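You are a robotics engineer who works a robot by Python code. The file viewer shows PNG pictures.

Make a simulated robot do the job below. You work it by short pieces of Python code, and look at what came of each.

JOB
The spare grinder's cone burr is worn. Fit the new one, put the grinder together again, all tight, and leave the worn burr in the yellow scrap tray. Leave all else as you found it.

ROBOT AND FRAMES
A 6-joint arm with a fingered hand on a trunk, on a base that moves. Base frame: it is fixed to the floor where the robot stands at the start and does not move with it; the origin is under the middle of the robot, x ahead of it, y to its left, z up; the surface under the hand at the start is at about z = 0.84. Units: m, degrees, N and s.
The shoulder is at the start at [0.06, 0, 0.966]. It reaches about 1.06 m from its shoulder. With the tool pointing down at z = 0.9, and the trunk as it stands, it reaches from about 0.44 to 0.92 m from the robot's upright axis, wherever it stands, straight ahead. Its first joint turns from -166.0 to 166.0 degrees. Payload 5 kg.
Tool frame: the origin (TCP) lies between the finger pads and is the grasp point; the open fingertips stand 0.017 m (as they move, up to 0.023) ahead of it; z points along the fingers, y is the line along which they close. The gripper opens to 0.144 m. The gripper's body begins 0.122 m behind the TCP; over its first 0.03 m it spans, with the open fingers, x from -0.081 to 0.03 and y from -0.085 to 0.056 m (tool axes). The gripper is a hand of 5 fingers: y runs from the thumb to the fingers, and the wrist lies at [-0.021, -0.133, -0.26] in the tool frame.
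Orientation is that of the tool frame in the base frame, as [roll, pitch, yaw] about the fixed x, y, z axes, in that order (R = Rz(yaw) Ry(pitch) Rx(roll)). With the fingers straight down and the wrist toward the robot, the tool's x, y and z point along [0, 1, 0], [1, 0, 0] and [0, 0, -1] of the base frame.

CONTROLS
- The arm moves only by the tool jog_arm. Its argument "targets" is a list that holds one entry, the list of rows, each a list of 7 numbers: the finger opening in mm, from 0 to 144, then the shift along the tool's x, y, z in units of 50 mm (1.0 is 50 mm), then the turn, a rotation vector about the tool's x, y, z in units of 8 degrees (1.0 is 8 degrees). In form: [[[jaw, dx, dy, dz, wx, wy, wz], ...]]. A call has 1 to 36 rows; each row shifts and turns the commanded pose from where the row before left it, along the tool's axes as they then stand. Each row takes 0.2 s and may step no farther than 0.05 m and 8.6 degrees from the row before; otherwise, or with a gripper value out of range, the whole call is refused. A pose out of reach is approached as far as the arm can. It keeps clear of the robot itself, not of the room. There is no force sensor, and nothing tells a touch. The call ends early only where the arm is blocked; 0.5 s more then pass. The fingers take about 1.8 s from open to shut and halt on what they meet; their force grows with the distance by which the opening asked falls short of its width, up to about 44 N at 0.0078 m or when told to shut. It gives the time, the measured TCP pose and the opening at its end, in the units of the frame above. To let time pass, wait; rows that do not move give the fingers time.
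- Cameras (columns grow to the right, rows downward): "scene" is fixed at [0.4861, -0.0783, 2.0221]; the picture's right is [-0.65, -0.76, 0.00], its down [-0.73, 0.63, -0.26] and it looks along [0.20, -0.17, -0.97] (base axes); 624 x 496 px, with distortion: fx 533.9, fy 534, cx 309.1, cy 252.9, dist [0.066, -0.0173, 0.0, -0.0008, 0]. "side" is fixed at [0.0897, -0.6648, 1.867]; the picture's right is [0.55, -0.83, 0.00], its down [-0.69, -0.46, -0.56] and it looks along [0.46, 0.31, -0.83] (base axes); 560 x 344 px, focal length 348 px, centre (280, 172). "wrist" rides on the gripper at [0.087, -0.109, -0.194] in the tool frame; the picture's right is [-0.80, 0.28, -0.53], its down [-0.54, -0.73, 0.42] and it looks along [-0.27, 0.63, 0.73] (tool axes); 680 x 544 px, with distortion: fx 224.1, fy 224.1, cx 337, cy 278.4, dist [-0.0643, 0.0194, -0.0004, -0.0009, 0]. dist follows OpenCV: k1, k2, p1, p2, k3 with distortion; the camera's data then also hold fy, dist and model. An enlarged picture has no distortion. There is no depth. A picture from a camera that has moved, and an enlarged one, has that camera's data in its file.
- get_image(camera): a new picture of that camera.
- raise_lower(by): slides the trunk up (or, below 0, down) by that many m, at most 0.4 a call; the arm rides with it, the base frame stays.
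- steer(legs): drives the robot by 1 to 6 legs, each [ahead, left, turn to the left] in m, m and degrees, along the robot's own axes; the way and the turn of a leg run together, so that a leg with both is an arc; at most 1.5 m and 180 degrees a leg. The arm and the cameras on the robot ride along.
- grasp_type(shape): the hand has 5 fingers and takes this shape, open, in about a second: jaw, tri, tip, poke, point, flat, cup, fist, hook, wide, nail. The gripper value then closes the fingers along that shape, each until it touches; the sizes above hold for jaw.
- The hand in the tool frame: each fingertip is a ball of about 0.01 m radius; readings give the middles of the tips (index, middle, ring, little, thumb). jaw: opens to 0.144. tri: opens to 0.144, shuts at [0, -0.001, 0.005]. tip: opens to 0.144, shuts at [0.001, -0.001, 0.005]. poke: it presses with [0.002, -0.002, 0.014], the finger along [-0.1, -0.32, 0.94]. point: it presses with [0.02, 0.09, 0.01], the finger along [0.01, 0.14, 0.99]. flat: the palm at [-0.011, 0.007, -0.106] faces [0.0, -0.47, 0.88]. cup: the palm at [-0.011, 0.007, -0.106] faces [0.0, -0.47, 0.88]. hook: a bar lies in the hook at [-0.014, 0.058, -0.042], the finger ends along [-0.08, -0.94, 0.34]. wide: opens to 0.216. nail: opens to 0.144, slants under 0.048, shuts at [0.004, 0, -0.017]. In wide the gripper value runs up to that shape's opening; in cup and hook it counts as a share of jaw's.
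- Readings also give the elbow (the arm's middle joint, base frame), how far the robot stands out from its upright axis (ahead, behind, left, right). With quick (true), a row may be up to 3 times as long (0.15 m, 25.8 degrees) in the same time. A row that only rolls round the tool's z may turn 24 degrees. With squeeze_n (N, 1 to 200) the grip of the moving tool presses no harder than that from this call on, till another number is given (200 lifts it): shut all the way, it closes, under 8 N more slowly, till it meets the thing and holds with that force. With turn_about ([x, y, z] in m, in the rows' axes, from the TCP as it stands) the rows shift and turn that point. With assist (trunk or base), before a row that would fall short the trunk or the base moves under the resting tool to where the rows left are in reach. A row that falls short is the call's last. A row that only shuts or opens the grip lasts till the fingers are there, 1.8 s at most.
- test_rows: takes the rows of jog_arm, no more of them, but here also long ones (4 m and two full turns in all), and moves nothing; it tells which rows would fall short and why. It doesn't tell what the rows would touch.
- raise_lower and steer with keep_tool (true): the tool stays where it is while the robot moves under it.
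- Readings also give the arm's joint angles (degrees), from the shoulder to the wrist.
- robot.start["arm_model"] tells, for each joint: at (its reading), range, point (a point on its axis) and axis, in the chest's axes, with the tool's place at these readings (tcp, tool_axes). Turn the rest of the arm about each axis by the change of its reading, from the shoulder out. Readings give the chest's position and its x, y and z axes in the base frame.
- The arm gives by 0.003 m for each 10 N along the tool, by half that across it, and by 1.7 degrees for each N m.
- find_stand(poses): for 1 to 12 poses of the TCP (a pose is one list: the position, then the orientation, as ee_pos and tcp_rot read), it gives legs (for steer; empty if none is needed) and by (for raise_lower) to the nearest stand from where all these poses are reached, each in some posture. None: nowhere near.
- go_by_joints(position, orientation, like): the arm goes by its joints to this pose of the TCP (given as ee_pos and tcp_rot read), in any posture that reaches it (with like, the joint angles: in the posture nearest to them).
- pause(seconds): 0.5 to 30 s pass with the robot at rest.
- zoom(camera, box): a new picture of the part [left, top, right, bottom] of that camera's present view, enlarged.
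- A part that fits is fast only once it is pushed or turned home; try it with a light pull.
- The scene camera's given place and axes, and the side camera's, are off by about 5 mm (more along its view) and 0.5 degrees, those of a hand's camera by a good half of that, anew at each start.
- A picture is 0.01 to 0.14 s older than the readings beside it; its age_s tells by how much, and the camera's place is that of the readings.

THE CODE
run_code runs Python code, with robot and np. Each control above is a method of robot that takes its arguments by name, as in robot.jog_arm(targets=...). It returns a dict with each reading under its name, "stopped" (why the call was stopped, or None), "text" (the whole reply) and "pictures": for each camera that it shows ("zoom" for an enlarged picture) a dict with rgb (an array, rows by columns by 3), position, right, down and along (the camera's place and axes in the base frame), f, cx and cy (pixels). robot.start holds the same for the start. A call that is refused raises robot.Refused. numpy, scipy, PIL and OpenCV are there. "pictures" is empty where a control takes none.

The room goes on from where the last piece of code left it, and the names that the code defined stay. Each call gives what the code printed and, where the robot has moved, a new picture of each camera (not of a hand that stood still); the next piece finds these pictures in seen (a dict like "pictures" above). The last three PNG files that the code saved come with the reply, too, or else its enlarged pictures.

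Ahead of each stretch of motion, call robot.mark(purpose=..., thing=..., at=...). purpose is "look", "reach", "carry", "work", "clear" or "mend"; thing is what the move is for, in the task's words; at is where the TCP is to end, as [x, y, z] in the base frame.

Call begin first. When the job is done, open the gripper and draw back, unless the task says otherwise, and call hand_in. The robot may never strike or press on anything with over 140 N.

Request:
begin()

```text
The code runs in /workdir/runs/start0.
time_s: 0.0
ee_pos: [0.4202, -0.3378, 1.1927]
tcp_rot: [180.0, 0.0, 90.1]
grip_width: 0.1437
shape: jaw
fingertips: [[0.0094, 0.0819, 0.0043], [-0.0149, 0.0822, 0.0056], [-0.0392, 0.0831, -0.0005], [-0.0609, 0.0798, -0.0264], [0.0, -0.0831, 0.0034]]
joint angles: [57.6, -0.9, 0.0, 77.4, 0.3, 99.5, -86.4]
elbow: [0.0795, -0.0287, 1.3189]
trunk travel left (down, up): [-0.375, 0.215]
robot x, y, heading: [-0.0008, 0.0006, -0.2]
stands out: [0.528, 0.319, 0.319, 0.426]
chest position: [0.0006, 0.0008, 0.9657]
chest axes: [[1.0, 0.0, -0.0003], [0.0, 1.0, 0.0004], [0.0003, -0.0004, 1.0]]
at 0 s; pictures: scene, wrist, side
```

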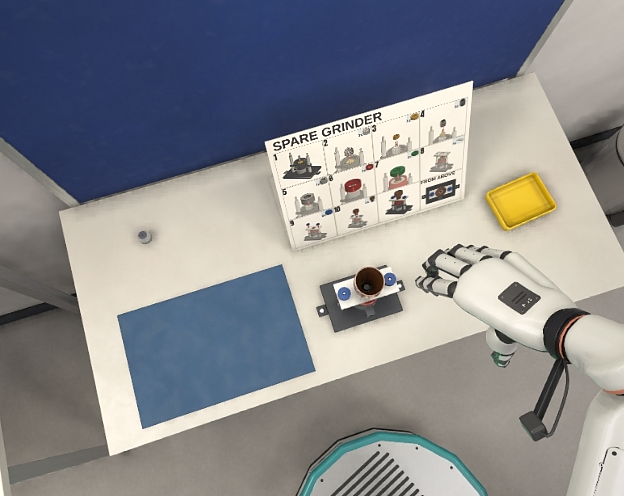

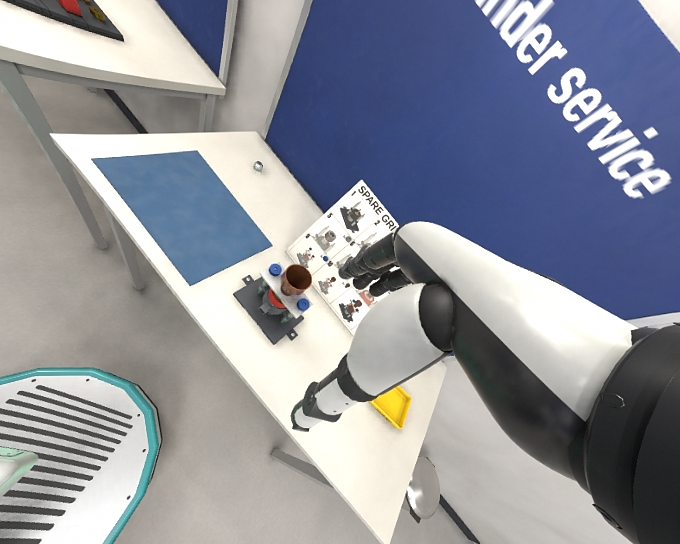

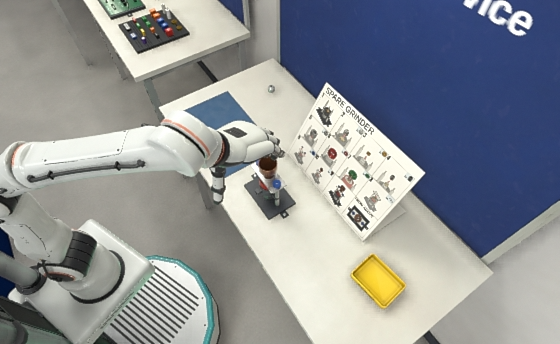

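```python
from PIL import Image
import json
def save(p,name,s=1):
    im=Image.fromarray(np.asarray(p['rgb']).astype('uint8'))
    if s!=1: im=im.resize((int(im.width*s),int(im.height*s)),Image.LANCZOS)
    im.save(name)
r=robot.zoom(camera='scene',box=[260,75,480,255]); save(r['pictures']['zoom'],'a.png',1.5)
print(r['text'])
r=robot.zoom(camera='scene',box=[310,250,414,340]); save(r['pictures']['zoom'],'b.png',1.5)
r=robot.zoom(camera='side',box=[230,140,310,225]); save(r['pictures']['zoom'],'c.png',1.5)
print(robot.start.keys()); print(robot.start['arm_model'])
```

```text
2.78 times; it has an f, cx and cy of its own
dict_keys(['stopped', 'text', 'time_s', 'ee_pos', 'tcp_rot', 'grip_width', 'shape', 'fingertips', 'joint angles', 'elbow', 'trunk travel left (down, up)', 'robot x, y, heading', 'stands out', 'chest position', 'chest axes', 'pictures', 'arm_model'])
{'at': [57.63, -0.88, 0.0, 77.37, 0.26, 99.46, -86.44], 'range': [[-164.0, 164.0], [-84.0, 118.0], [0.0, 0.0], [2.0, 147.0], [-164.0, 164.0], [-164.0, 164.0], [-172.0, 172.0]], 'point': [[0.0598, 0.0004, -0.1714], [0.0597, 0.0004, 0.0003], [0.0588, 0.0018, 0.1064], [0.0777, -0.0279, 0.3546], [0.1411, -0.128, 0.4233], [0.2863, -0.3571, 0.4886], [0.3285, -0.3571, 0.4327]], 'axis': [[0.0003, -0.0004, -1.0], [0.8446, 0.5354, 0.0], [0.0, 0.0, 0.0], [0.8446, 0.5354, 0.0], [0.5205, -0.8212, 0.2341], [0.9912, 0.0537, 0.1209], [0.6021, -0.0005, -0.7985]], 'slides': [False, False, False, False, False, False, False], 'tcp': [0.4197, -0.3359, 0.2285], 'tool_axes': [[0.0001, 1.0, -0.0005], [1.0, -0.0001, 0.0003], [0.0003, -0.0005, -1.0]]}
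at 0 s; pictures: a.png, b.png, c.png
```

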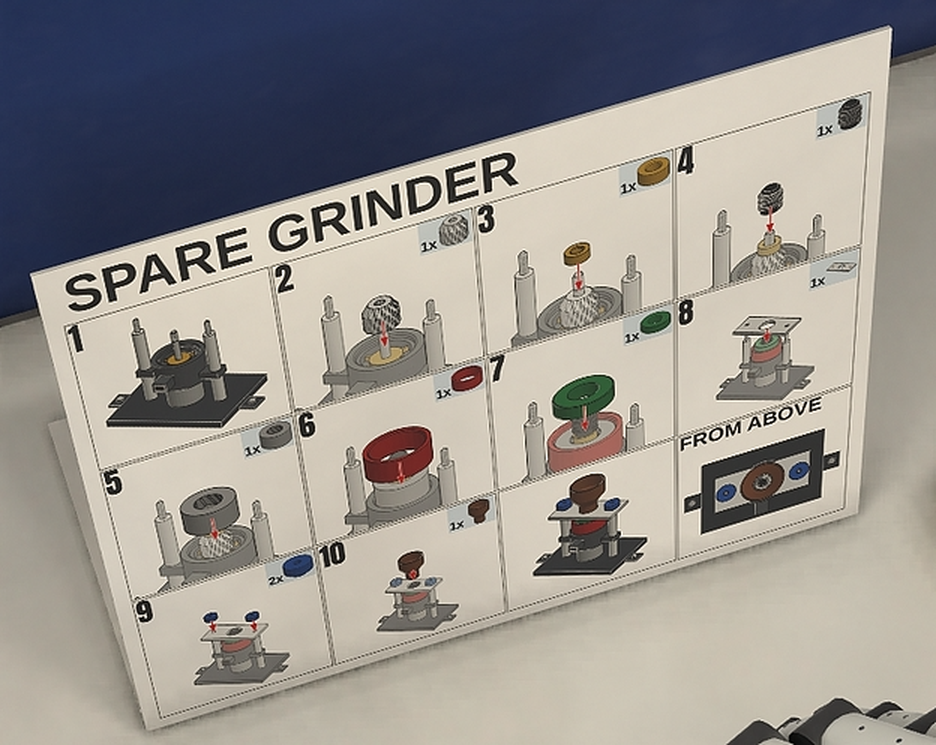

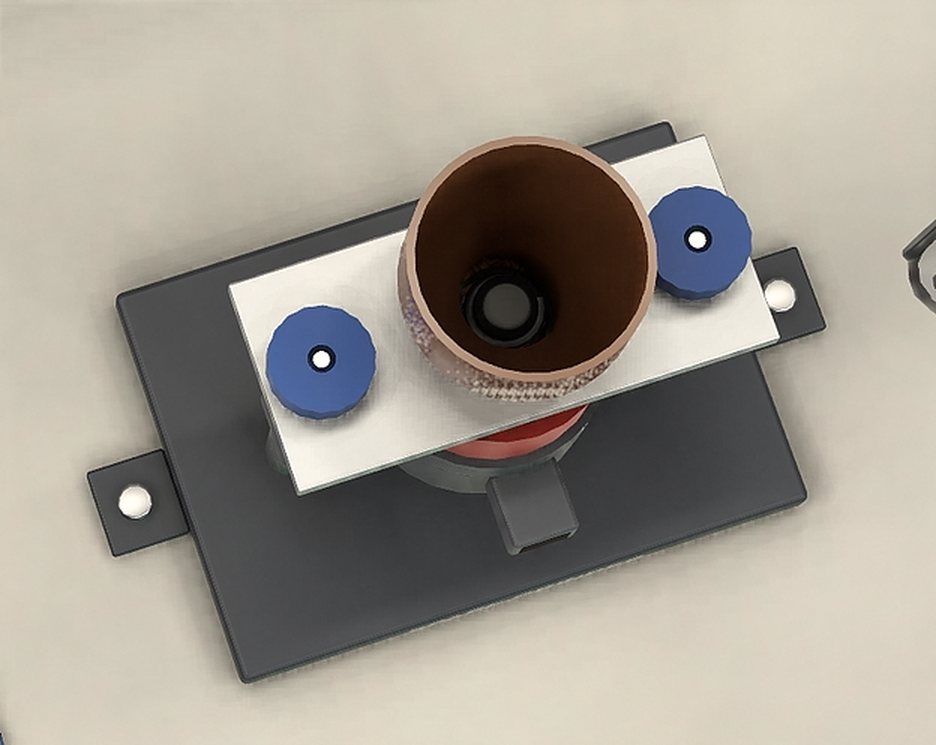

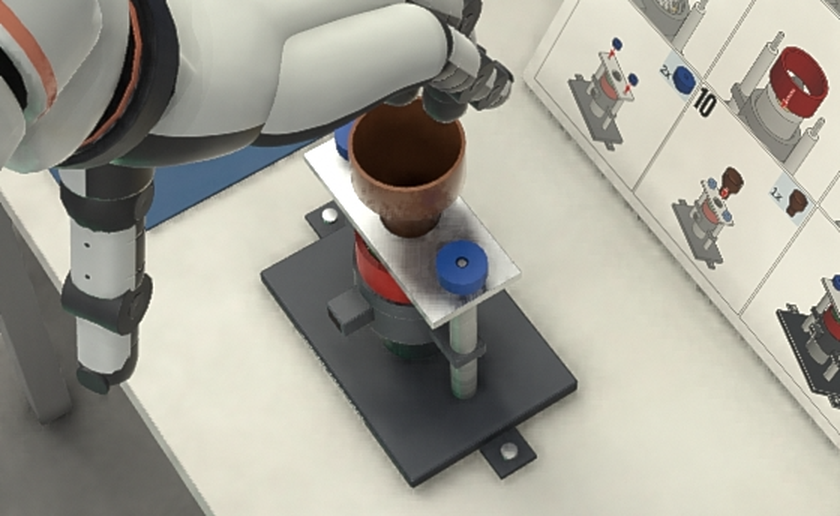

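```python
r=robot.zoom(camera='scene',box=[270,125,375,208]); save(r['pictures']['zoom'],'a.png',2)
r=robot.zoom(camera='scene',box=[368,92,473,175]); save(r['pictures']['zoom'],'b.png',2)
r=robot.zoom(camera='scene',box=[280,165,385,250]); save(r['pictures']['zoom'],'c.png',2)
```

```text
at 0 s; pictures: a.png, b.png, c.png
```

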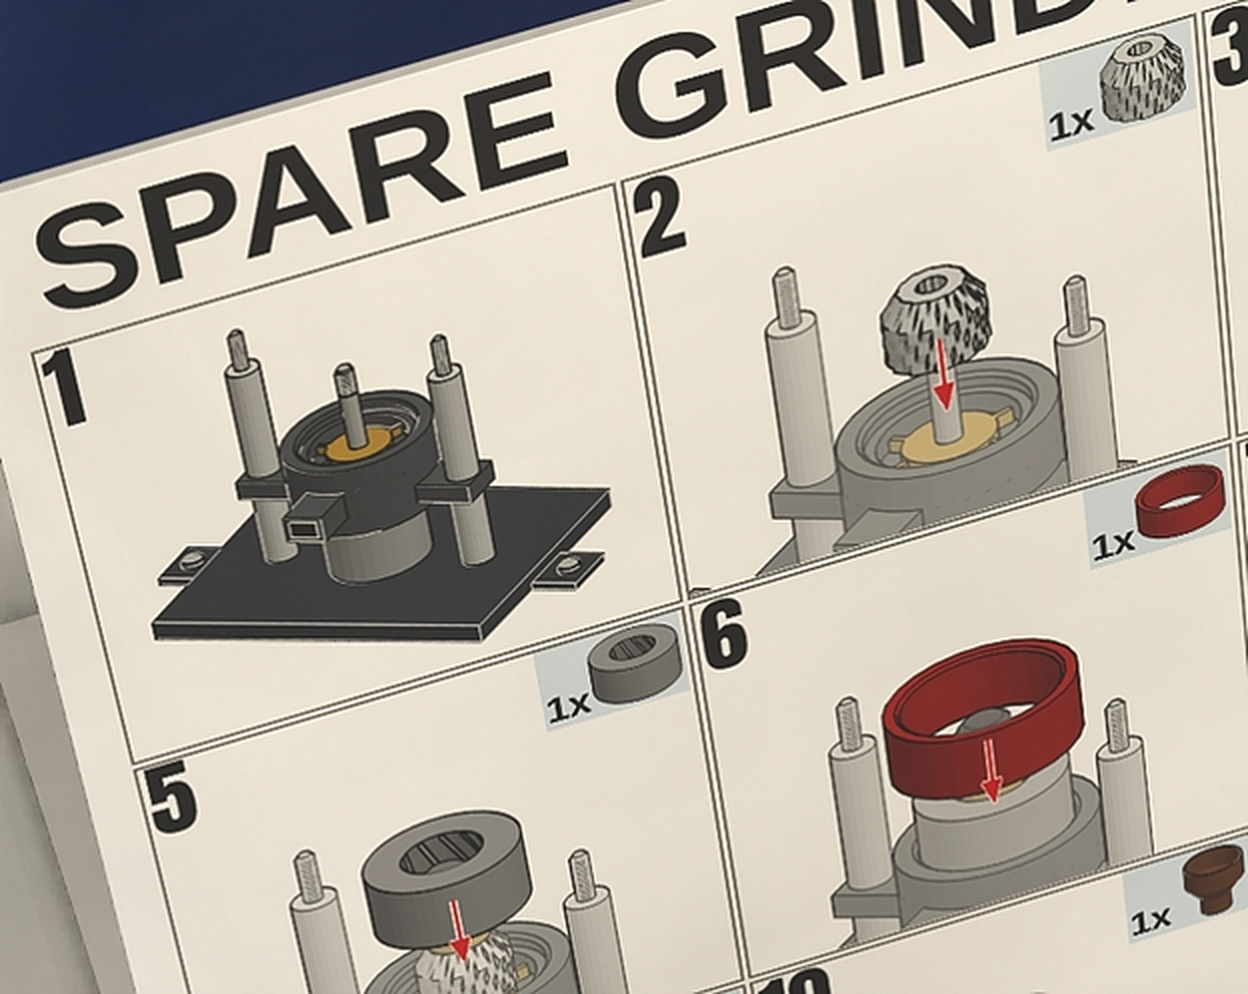

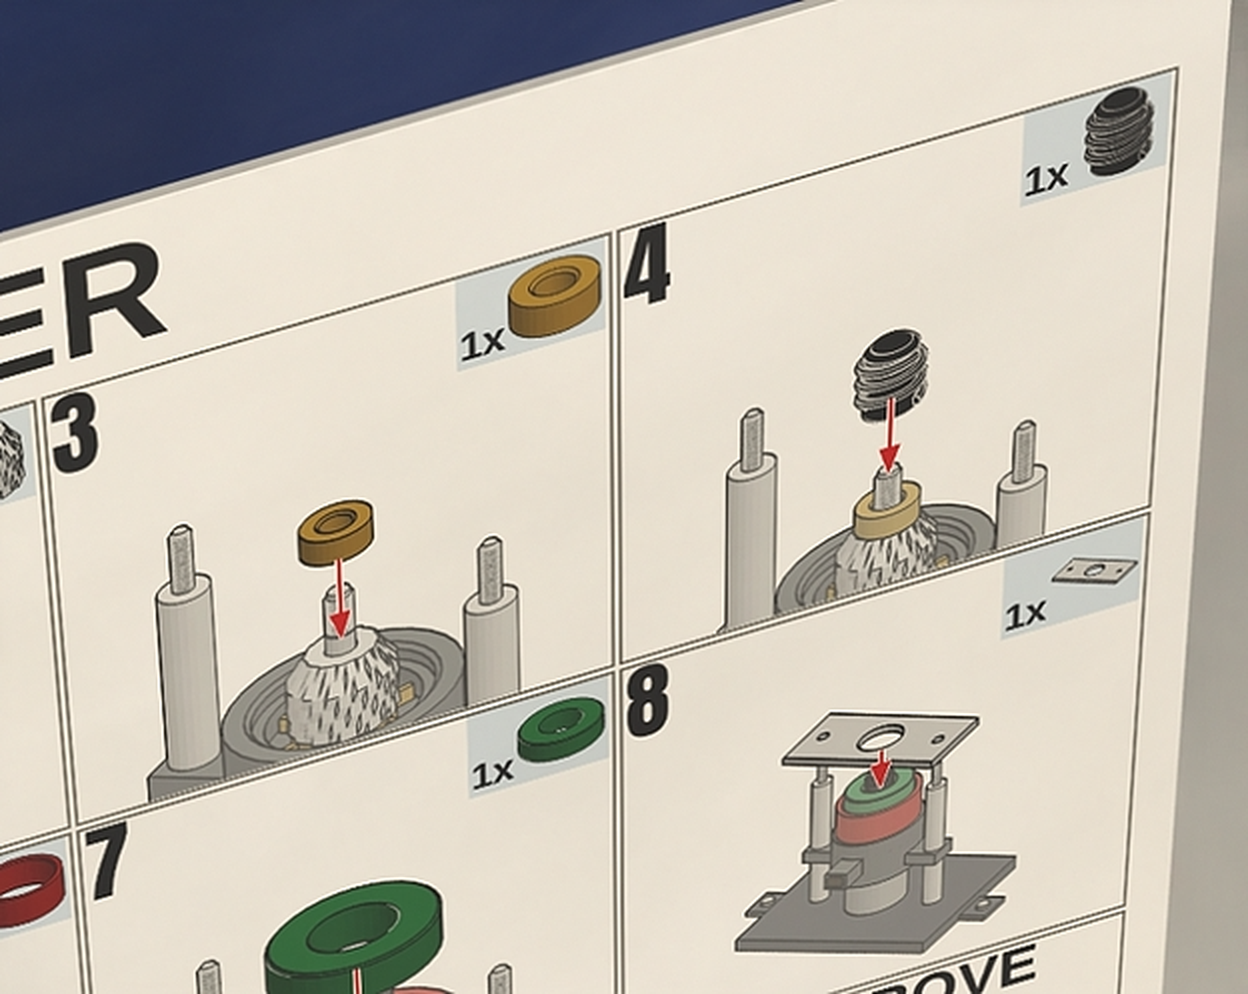

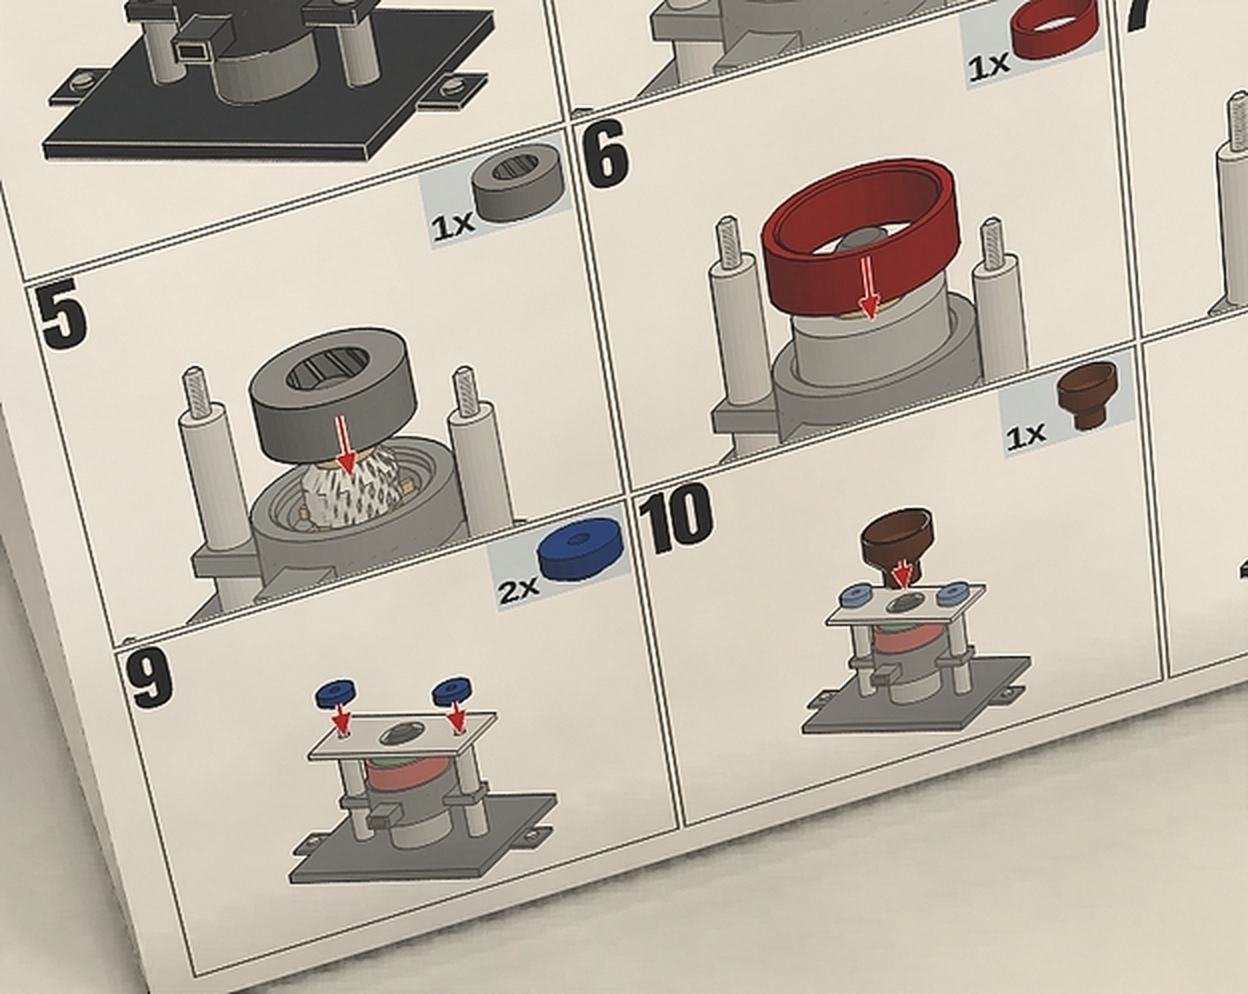

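```python
r=robot.zoom(camera='scene',box=[368,145,473,228]); save(r['pictures']['zoom'],'a.png',2)
r=robot.zoom(camera='scene',box=[120,217,170,257]); save(r['pictures']['zoom'],'b.png',1.5)
r=robot.zoom(camera='side',box=[290,80,430,240]); save(r['pictures']['zoom'],'c.png',3)
```

```text
at 0 s; pictures: a.png, b.png, c.png
```

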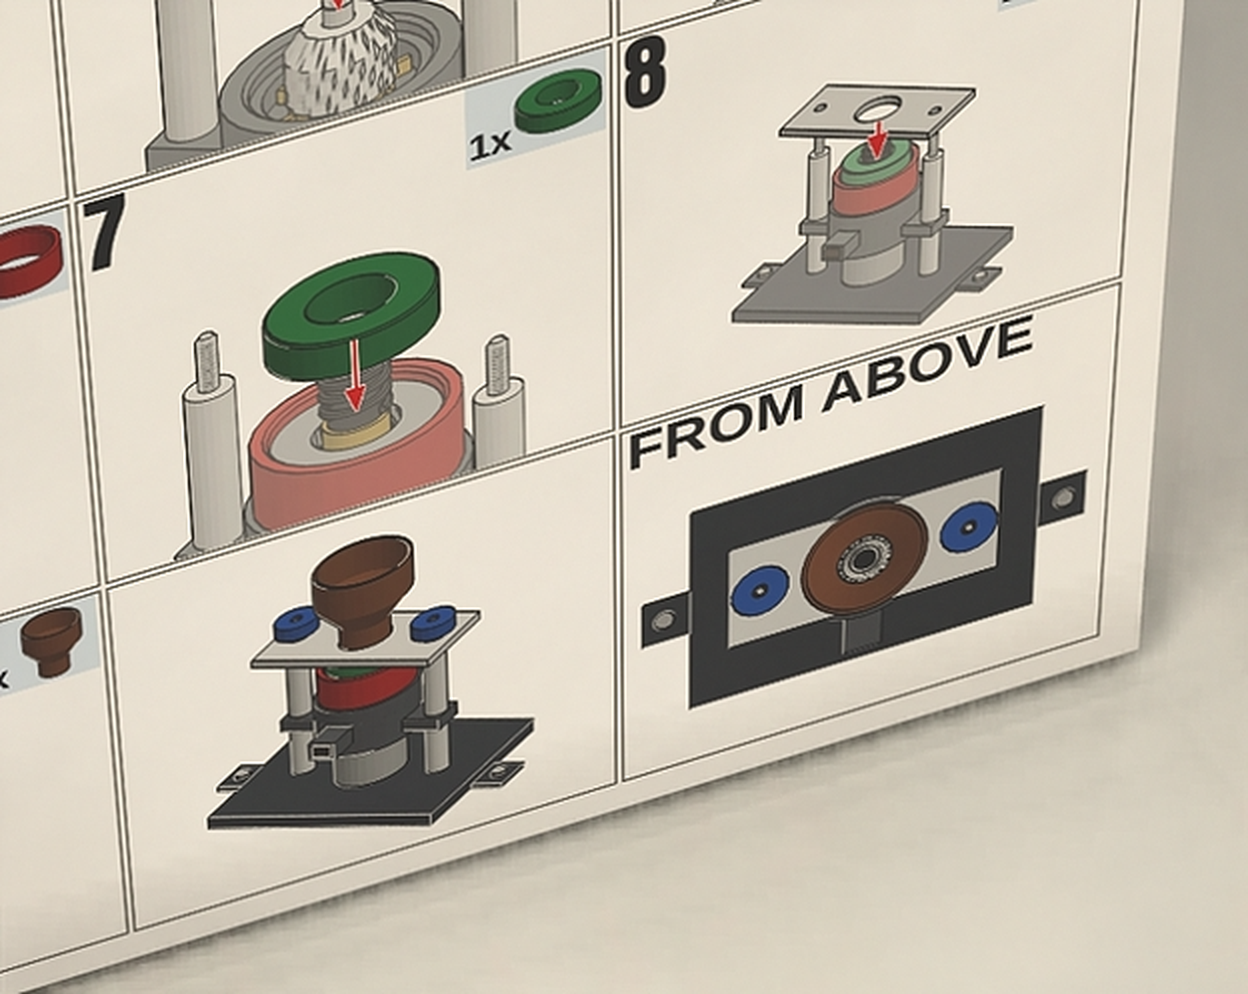

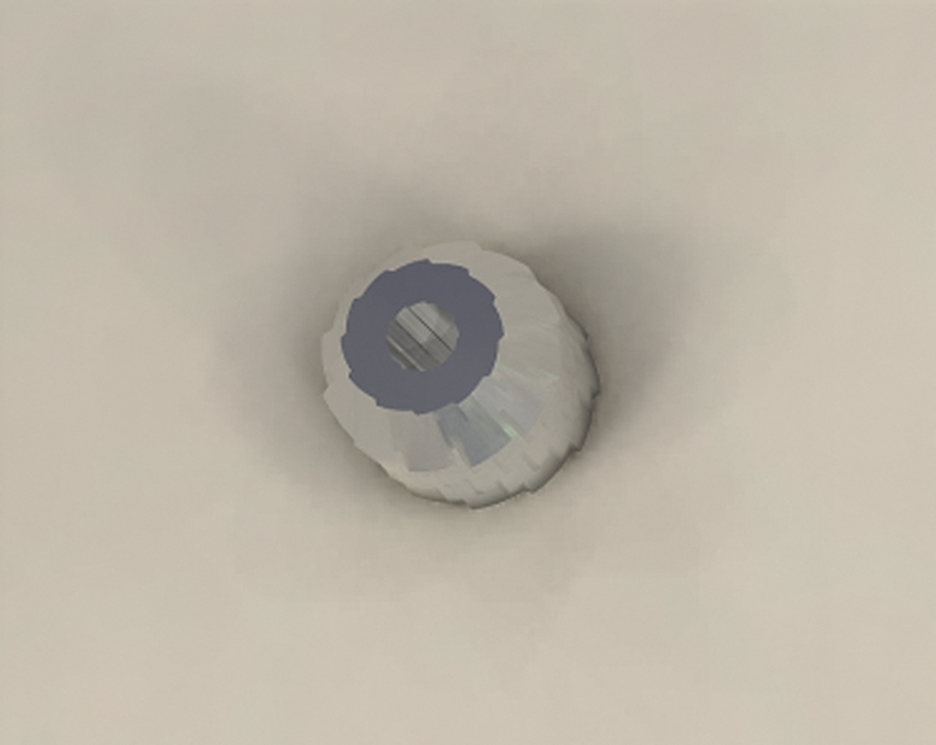

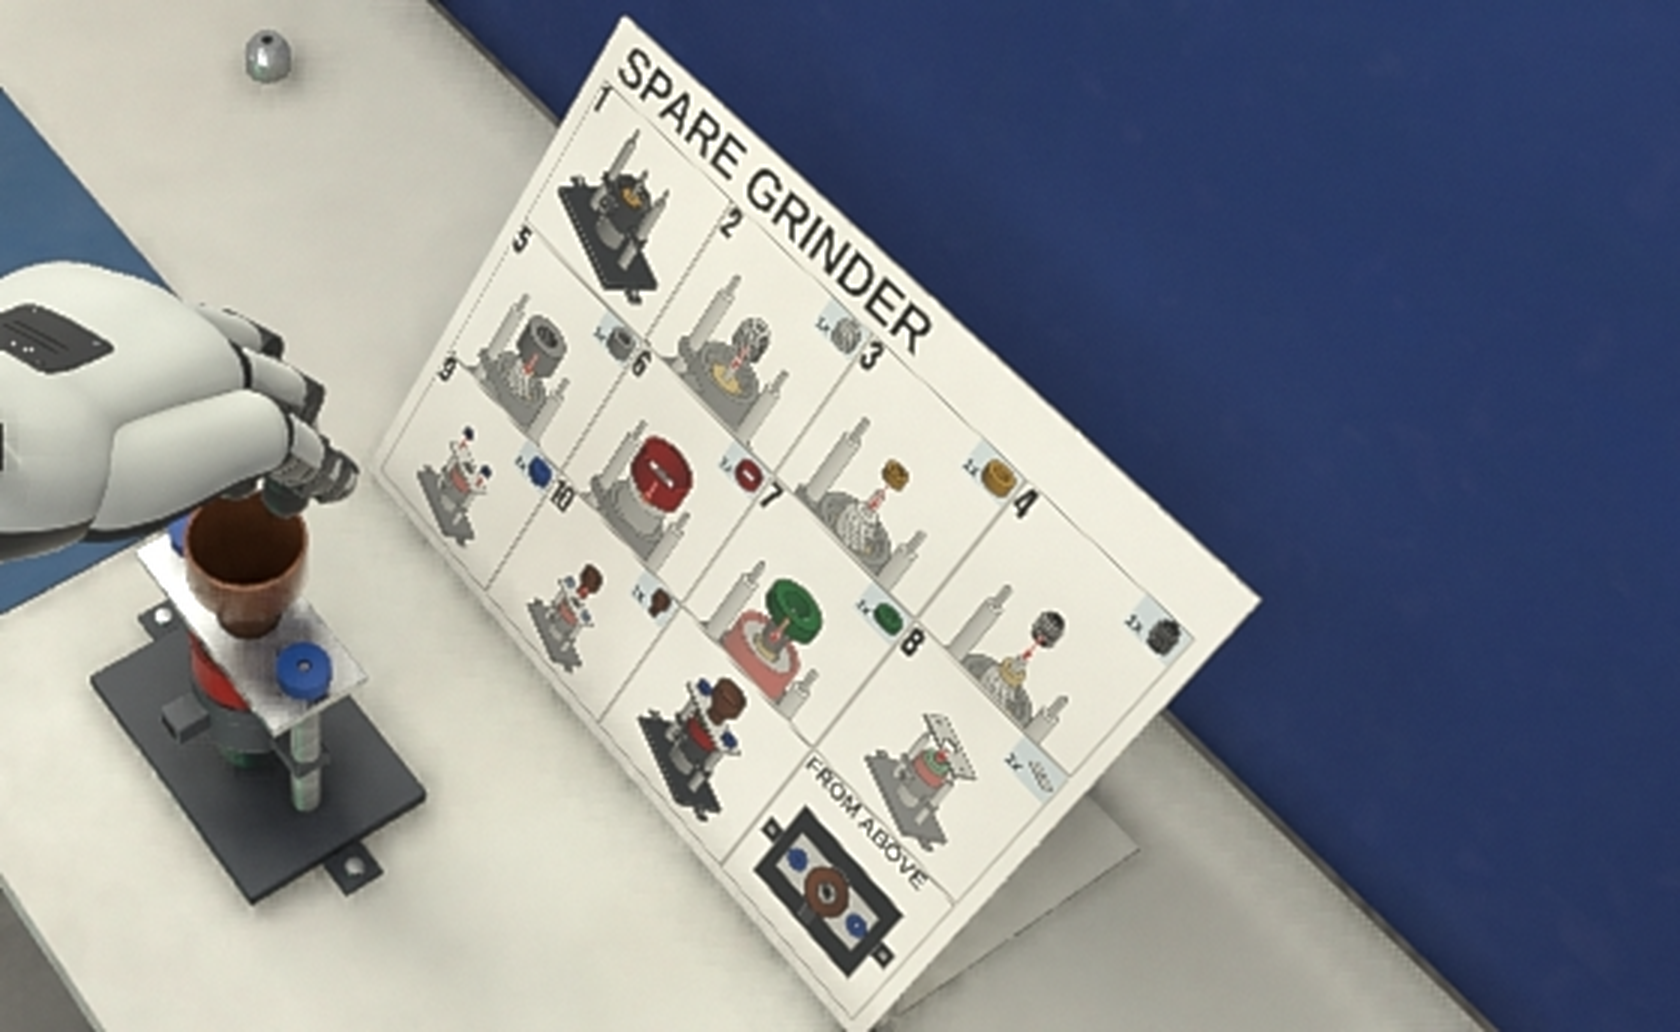

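```python
import cv2, pickle, os
from scipy.spatial.transform import Rotation as Rot
from scipy.optimize import least_squares
np.set_printoptions(precision=4,suppress=True,linewidth=160)
P={}
def Z(cam,box,name,s=1.5,key=None):
    r=robot.zoom(camera=cam,box=[int(b) for b in box]); p=r['pictures']['zoom']; P[key or name]=p
    if name: save(p,name+'.png',s)
    return p
for k,v in robot.start['pictures'].items():
    print(k,{a:(b if a!='rgb' else np.asarray(b).shape) for a,b in v.items()})
p=Z('scene',[310,250,414,340],'s0',2); print({a:(b if a!='rgb' else np.asarray(b).shape) for a,b in p.items()})
p=Z('side',[222,155,315,222],'d0',2); print({a:(b if a!='rgb' else np.asarray(b).shape) for a,b in p.items()})
p=Z('wrist',[222,255,335,350],'w0',2); print({a:(b if a!='rgb' else np.asarray(b).shape) for a,b in p.items()})
```

```text
scene {'position': array([ 0.4861, -0.0783,  2.0221]), 'right': array([-0.6496, -0.7603,  0.    ]), 'down': array([-0.734,  0.627, -0.261]), 'along': array([ 0.1984, -0.1695, -0.9653]), 'f': 533.9, 'cx': 309.1, 'cy': 252.9, 'fy': 534.0, 'dist': array([ 0.066 , -0.0173,  0.    , -0.0008,  0.    ]), 'model': 'radial', 'age_s': 0.107, 'rgb': (496, 624, 3)}
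wrist {'position': array([ 0.3107, -0.2498,  1.387 ]), 'right': array([ 0.2855, -0.7961,  0.5336]), 'down': array([-0.7251, -0.5434, -0.4229]), 'along': array([ 0.6267, -0.2662, -0.7324]), 'f': 224.1, 'cx': 337.0, 'cy': 278.4, 'fy': 224.1, 'dist': array([-0.0643,  0.0194, -0.0004, -0.0009,  0.    ]), 'model': 'radial', 'age_s': 0.099, 'rgb': (544, 680, 3)}
side {'position': array([ 0.0897, -0.6648,  1.867 ]), 'right': array([ 0.5515, -0.8342,  0.    ]), 'down': array([-0.6929, -0.4581, -0.5568]), 'along': array([ 0.4644,  0.3071, -0.8307]), 'f': 348.1, 'cx': 280.0, 'cy': 172.0, 'age_s': 0.096, 'rgb': (344, 560, 3)}
{'position': array([ 0.4861, -0.0783,  2.0221]), 'right': array([-0.6496, -0.7603,  0.    ]), 'down': array([-0.734,  0.627, -0.261]), 'along': array([ 0.1984, -0.1695, -0.9653]), 'f': 2951.1, 'cx': 20.2, 'cy': 15.9, 'age_s': 0.107, 'rgb': (497, 624, 3)}
{'position': array([ 0.0897, -0.6648,  1.867 ]), 'right': array([ 0.5515, -0.8342,  0.    ]), 'down': array([-0.6929, -0.4581, -0.5568]), 'along': array([ 0.4644,  0.3071, -0.8307]), 'f': 1787.1, 'cx': 339.0, 'cy': 87.3, 'age_s': 0.096, 'rgb': (344, 560, 3)}
{'position': array([ 0.3107, -0.2498,  1.387 ]), 'right': array([ 0.2855, -0.7961,  0.5336]), 'down': array([-0.7251, -0.5434, -0.4229]), 'along': array([ 0.6267, -0.2662, -0.7324]), 'f': 1261.5, 'cx': 675.9, 'cy': 133.5, 'age_s': 0.099, 'rgb': (545, 680, 3)}
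at 0 s; pictures: s0.png, d0.png, w0.png
```

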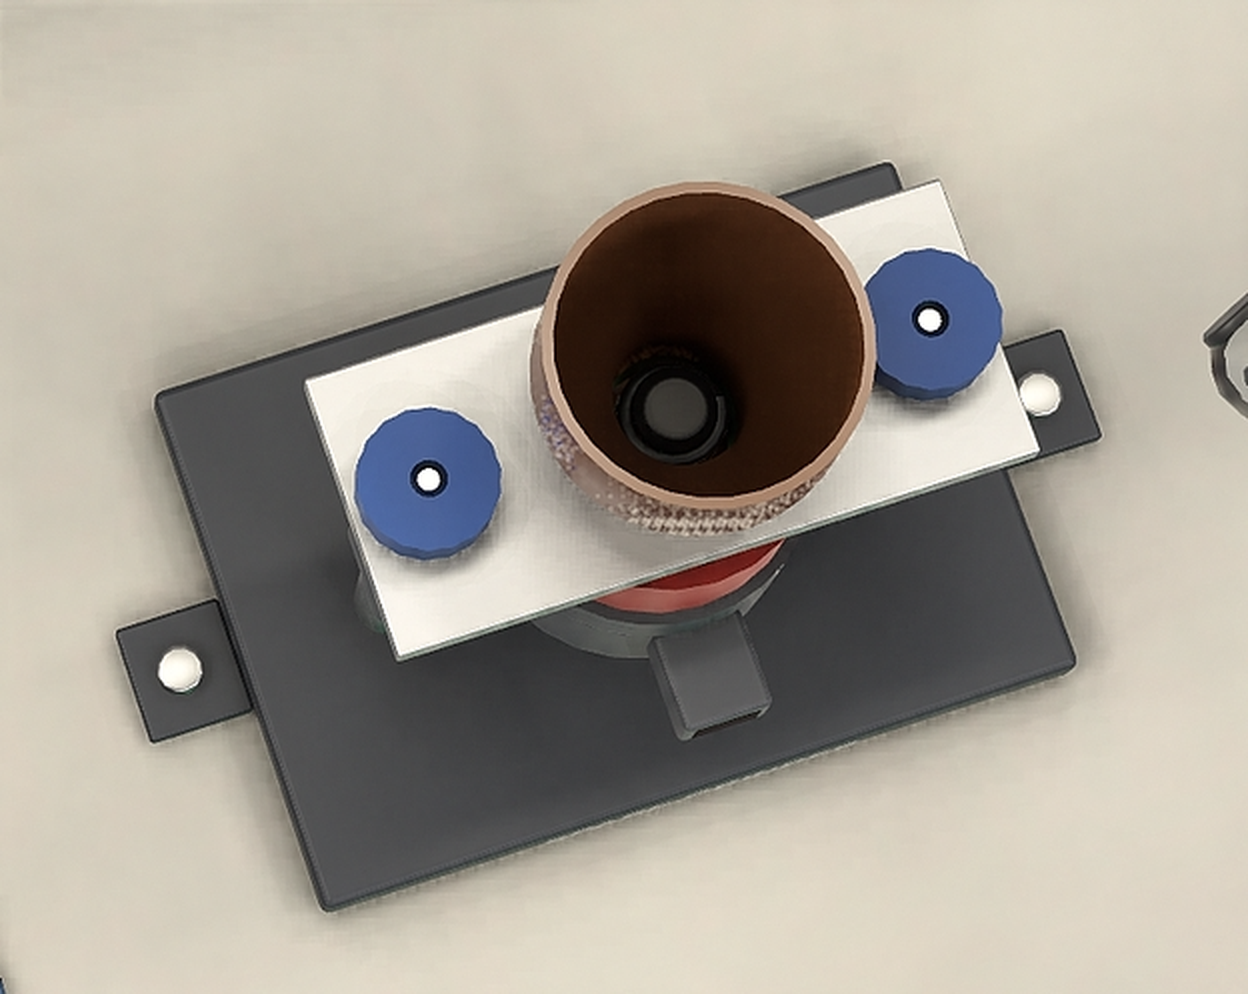

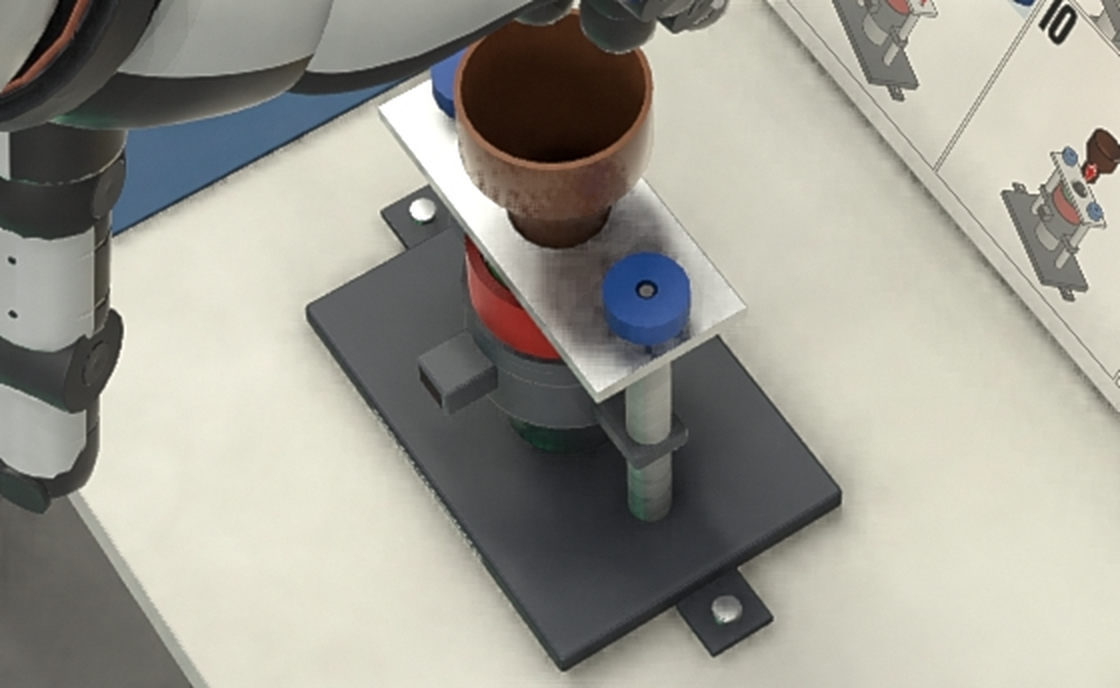

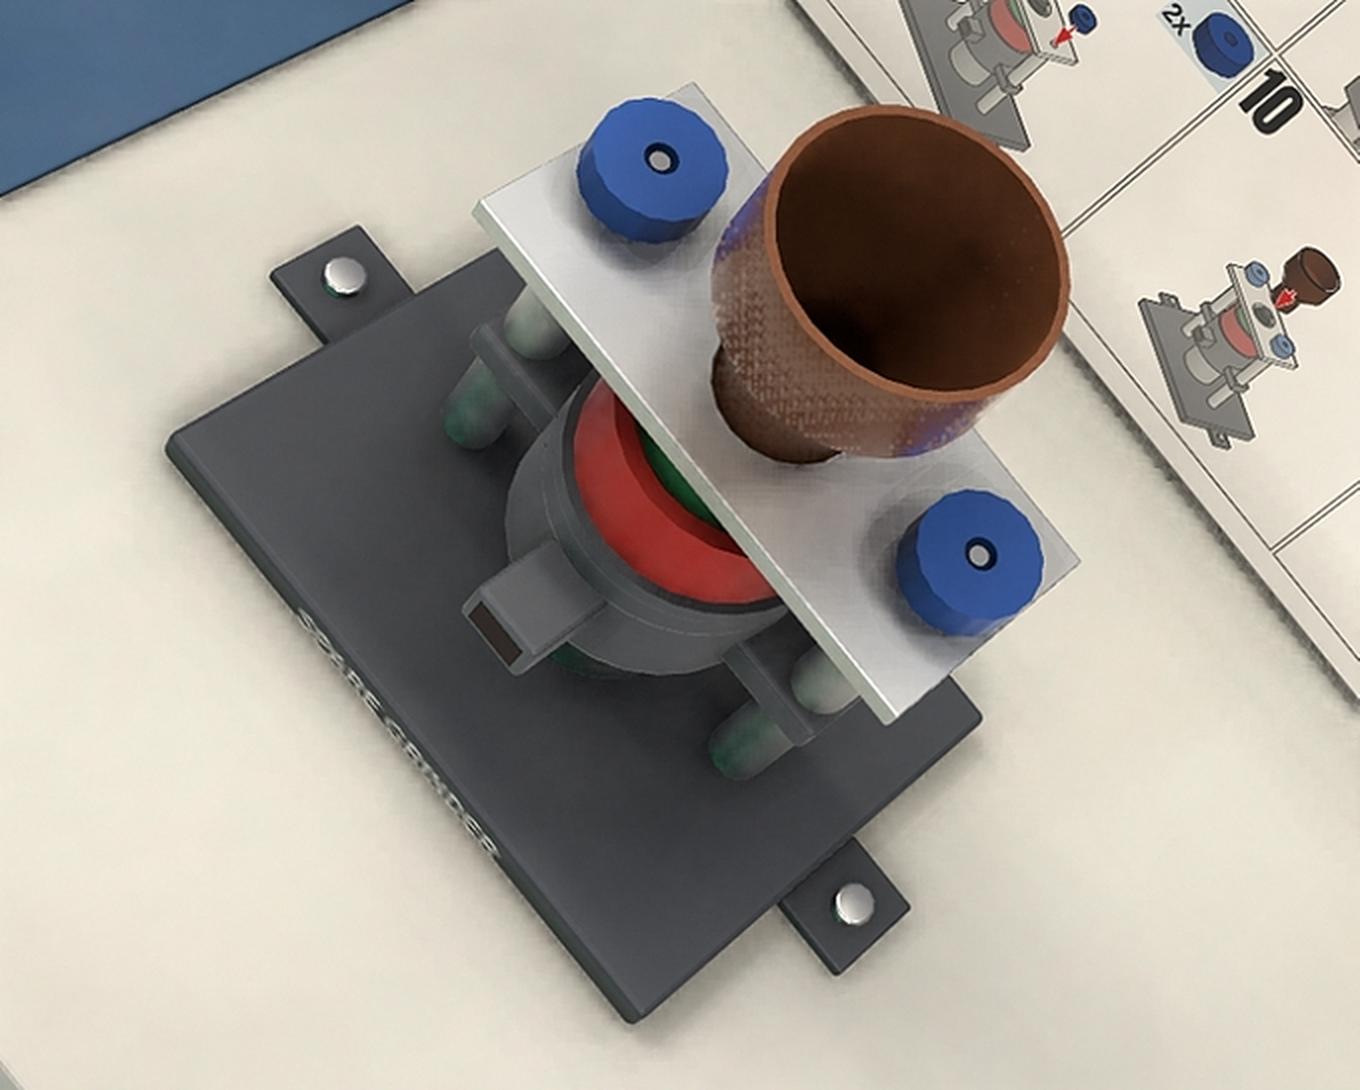

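```python
def camR(p): 
    M=np.array([p['right'],p['down'],p['along']],float).T
    u,s,vt=np.linalg.svd(M); return u@vt
def ray0(p,u,v,s=1):
    u=(u+.5)/s-.5; v=(v+.5)/s-.5
    if 'dist' in p:
        K=np.array([[p['f'],0,p['cx']],[0,p.get('fy',p['f']),p['cy']],[0,0,1]])
        x,y=cv2.undistortPoints(np.array([[[u,v]]],float),K,np.array(p['dist']))[0,0]
    else: x,y=(u-p['cx'])/p['f'],(v-p['cy'])/p['f']
    d=camR(p)@np.array([x,y,1.]); return np.array(p['position'],float),d/np.linalg.norm(d)
def tri(rays):
    A=np.zeros((3,3));b=np.zeros(3)
    for o,d in rays:
        M=np.eye(3)-np.outer(d,d);A+=M;b+=M@o
    X=np.linalg.solve(A,b)
    return X,[round(1000*np.linalg.norm(np.cross(X-o,d)),1) for o,d in rays]
obs0={'boltL':{'s0':(180,668),'d0':(422,209),'w0':(344,274)},
'boltR':{'s0':(1039,394),'d0':(726,608),'w0':(854,903)},
'studL':{'s0':(428,479),'w0':(659,160)},
'studR':{'s0':(930,319),'d0':(647,290),'w0':(979,555)},
'pBL':{'s0':(305,380),'w0':(693,83)},
'pFL':{'s0':(398,657),'d0':(379,105),'w0':(482,202)},
'pFR':{'s0':(1039,452),'d0':(598,392),'w0':(897,714)},
'pBR':{'s0':(940,180),'d0':(746,307),'w0':(1080,560)},
'bFL':{'s0':(326,906),'d0':(306,310),'w0':(171,439)},
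'bFR':{'s0':(1075,662),'d0':(564,662),'w0':(638,1012)},
'bBR':{'s0':(891,163),'d0':(841,492),'w0':(982,716)}}
for k,o in obs0.items(): print(k,*tri([ray0(P[c],*uv,2) for c,uv in o.items()]))
for c in ['scene','wrist','side']:
    P[c+'0']=robot.start['pictures'][c]; save(P[c+'0'],c+'0.png',2.5)
```

```text
boltL [ 0.6077 -0.2199  0.8369] [np.float64(3.0), np.float64(3.1), np.float64(0.6)]
boltR [ 0.5362 -0.3911  0.8385] [np.float64(2.5), np.float64(2.8), np.float64(1.5)]
studL [ 0.5934 -0.262   0.9669] [np.float64(0.4), np.float64(0.4)]
studR [ 0.5535 -0.3501  0.9715] [np.float64(2.4), np.float64(2.8), np.float64(1.3)]
pBL [ 0.6236 -0.2597  0.9524] [np.float64(0.4), np.float64(0.4)]
pFL [ 0.5714 -0.2378  0.9561] [np.float64(2.2), np.float64(2.6), np.float64(1.3)]
pFR [ 0.5234 -0.3525  0.957 ] [np.float64(2.1), np.float64(2.5), np.float64(1.4)]
pBR [ 0.5725 -0.3731  0.9574] [np.float64(2.5), np.float64(3.0), np.float64(1.2)]
bFL [ 0.5526 -0.211   0.8368] [np.float64(2.7), np.float64(3.0), np.float64(0.9)]
bFR [ 0.4914 -0.3584  0.8387] [np.float64(2.3), np.float64(2.5), np.float64(0.8)]
bBR [ 0.5914 -0.4     0.8413] [np.float64(2.5), np.float64(3.1), np.float64(1.2)]
at 0 s; pictures: scene0.png, wrist0.png, side0.png
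```

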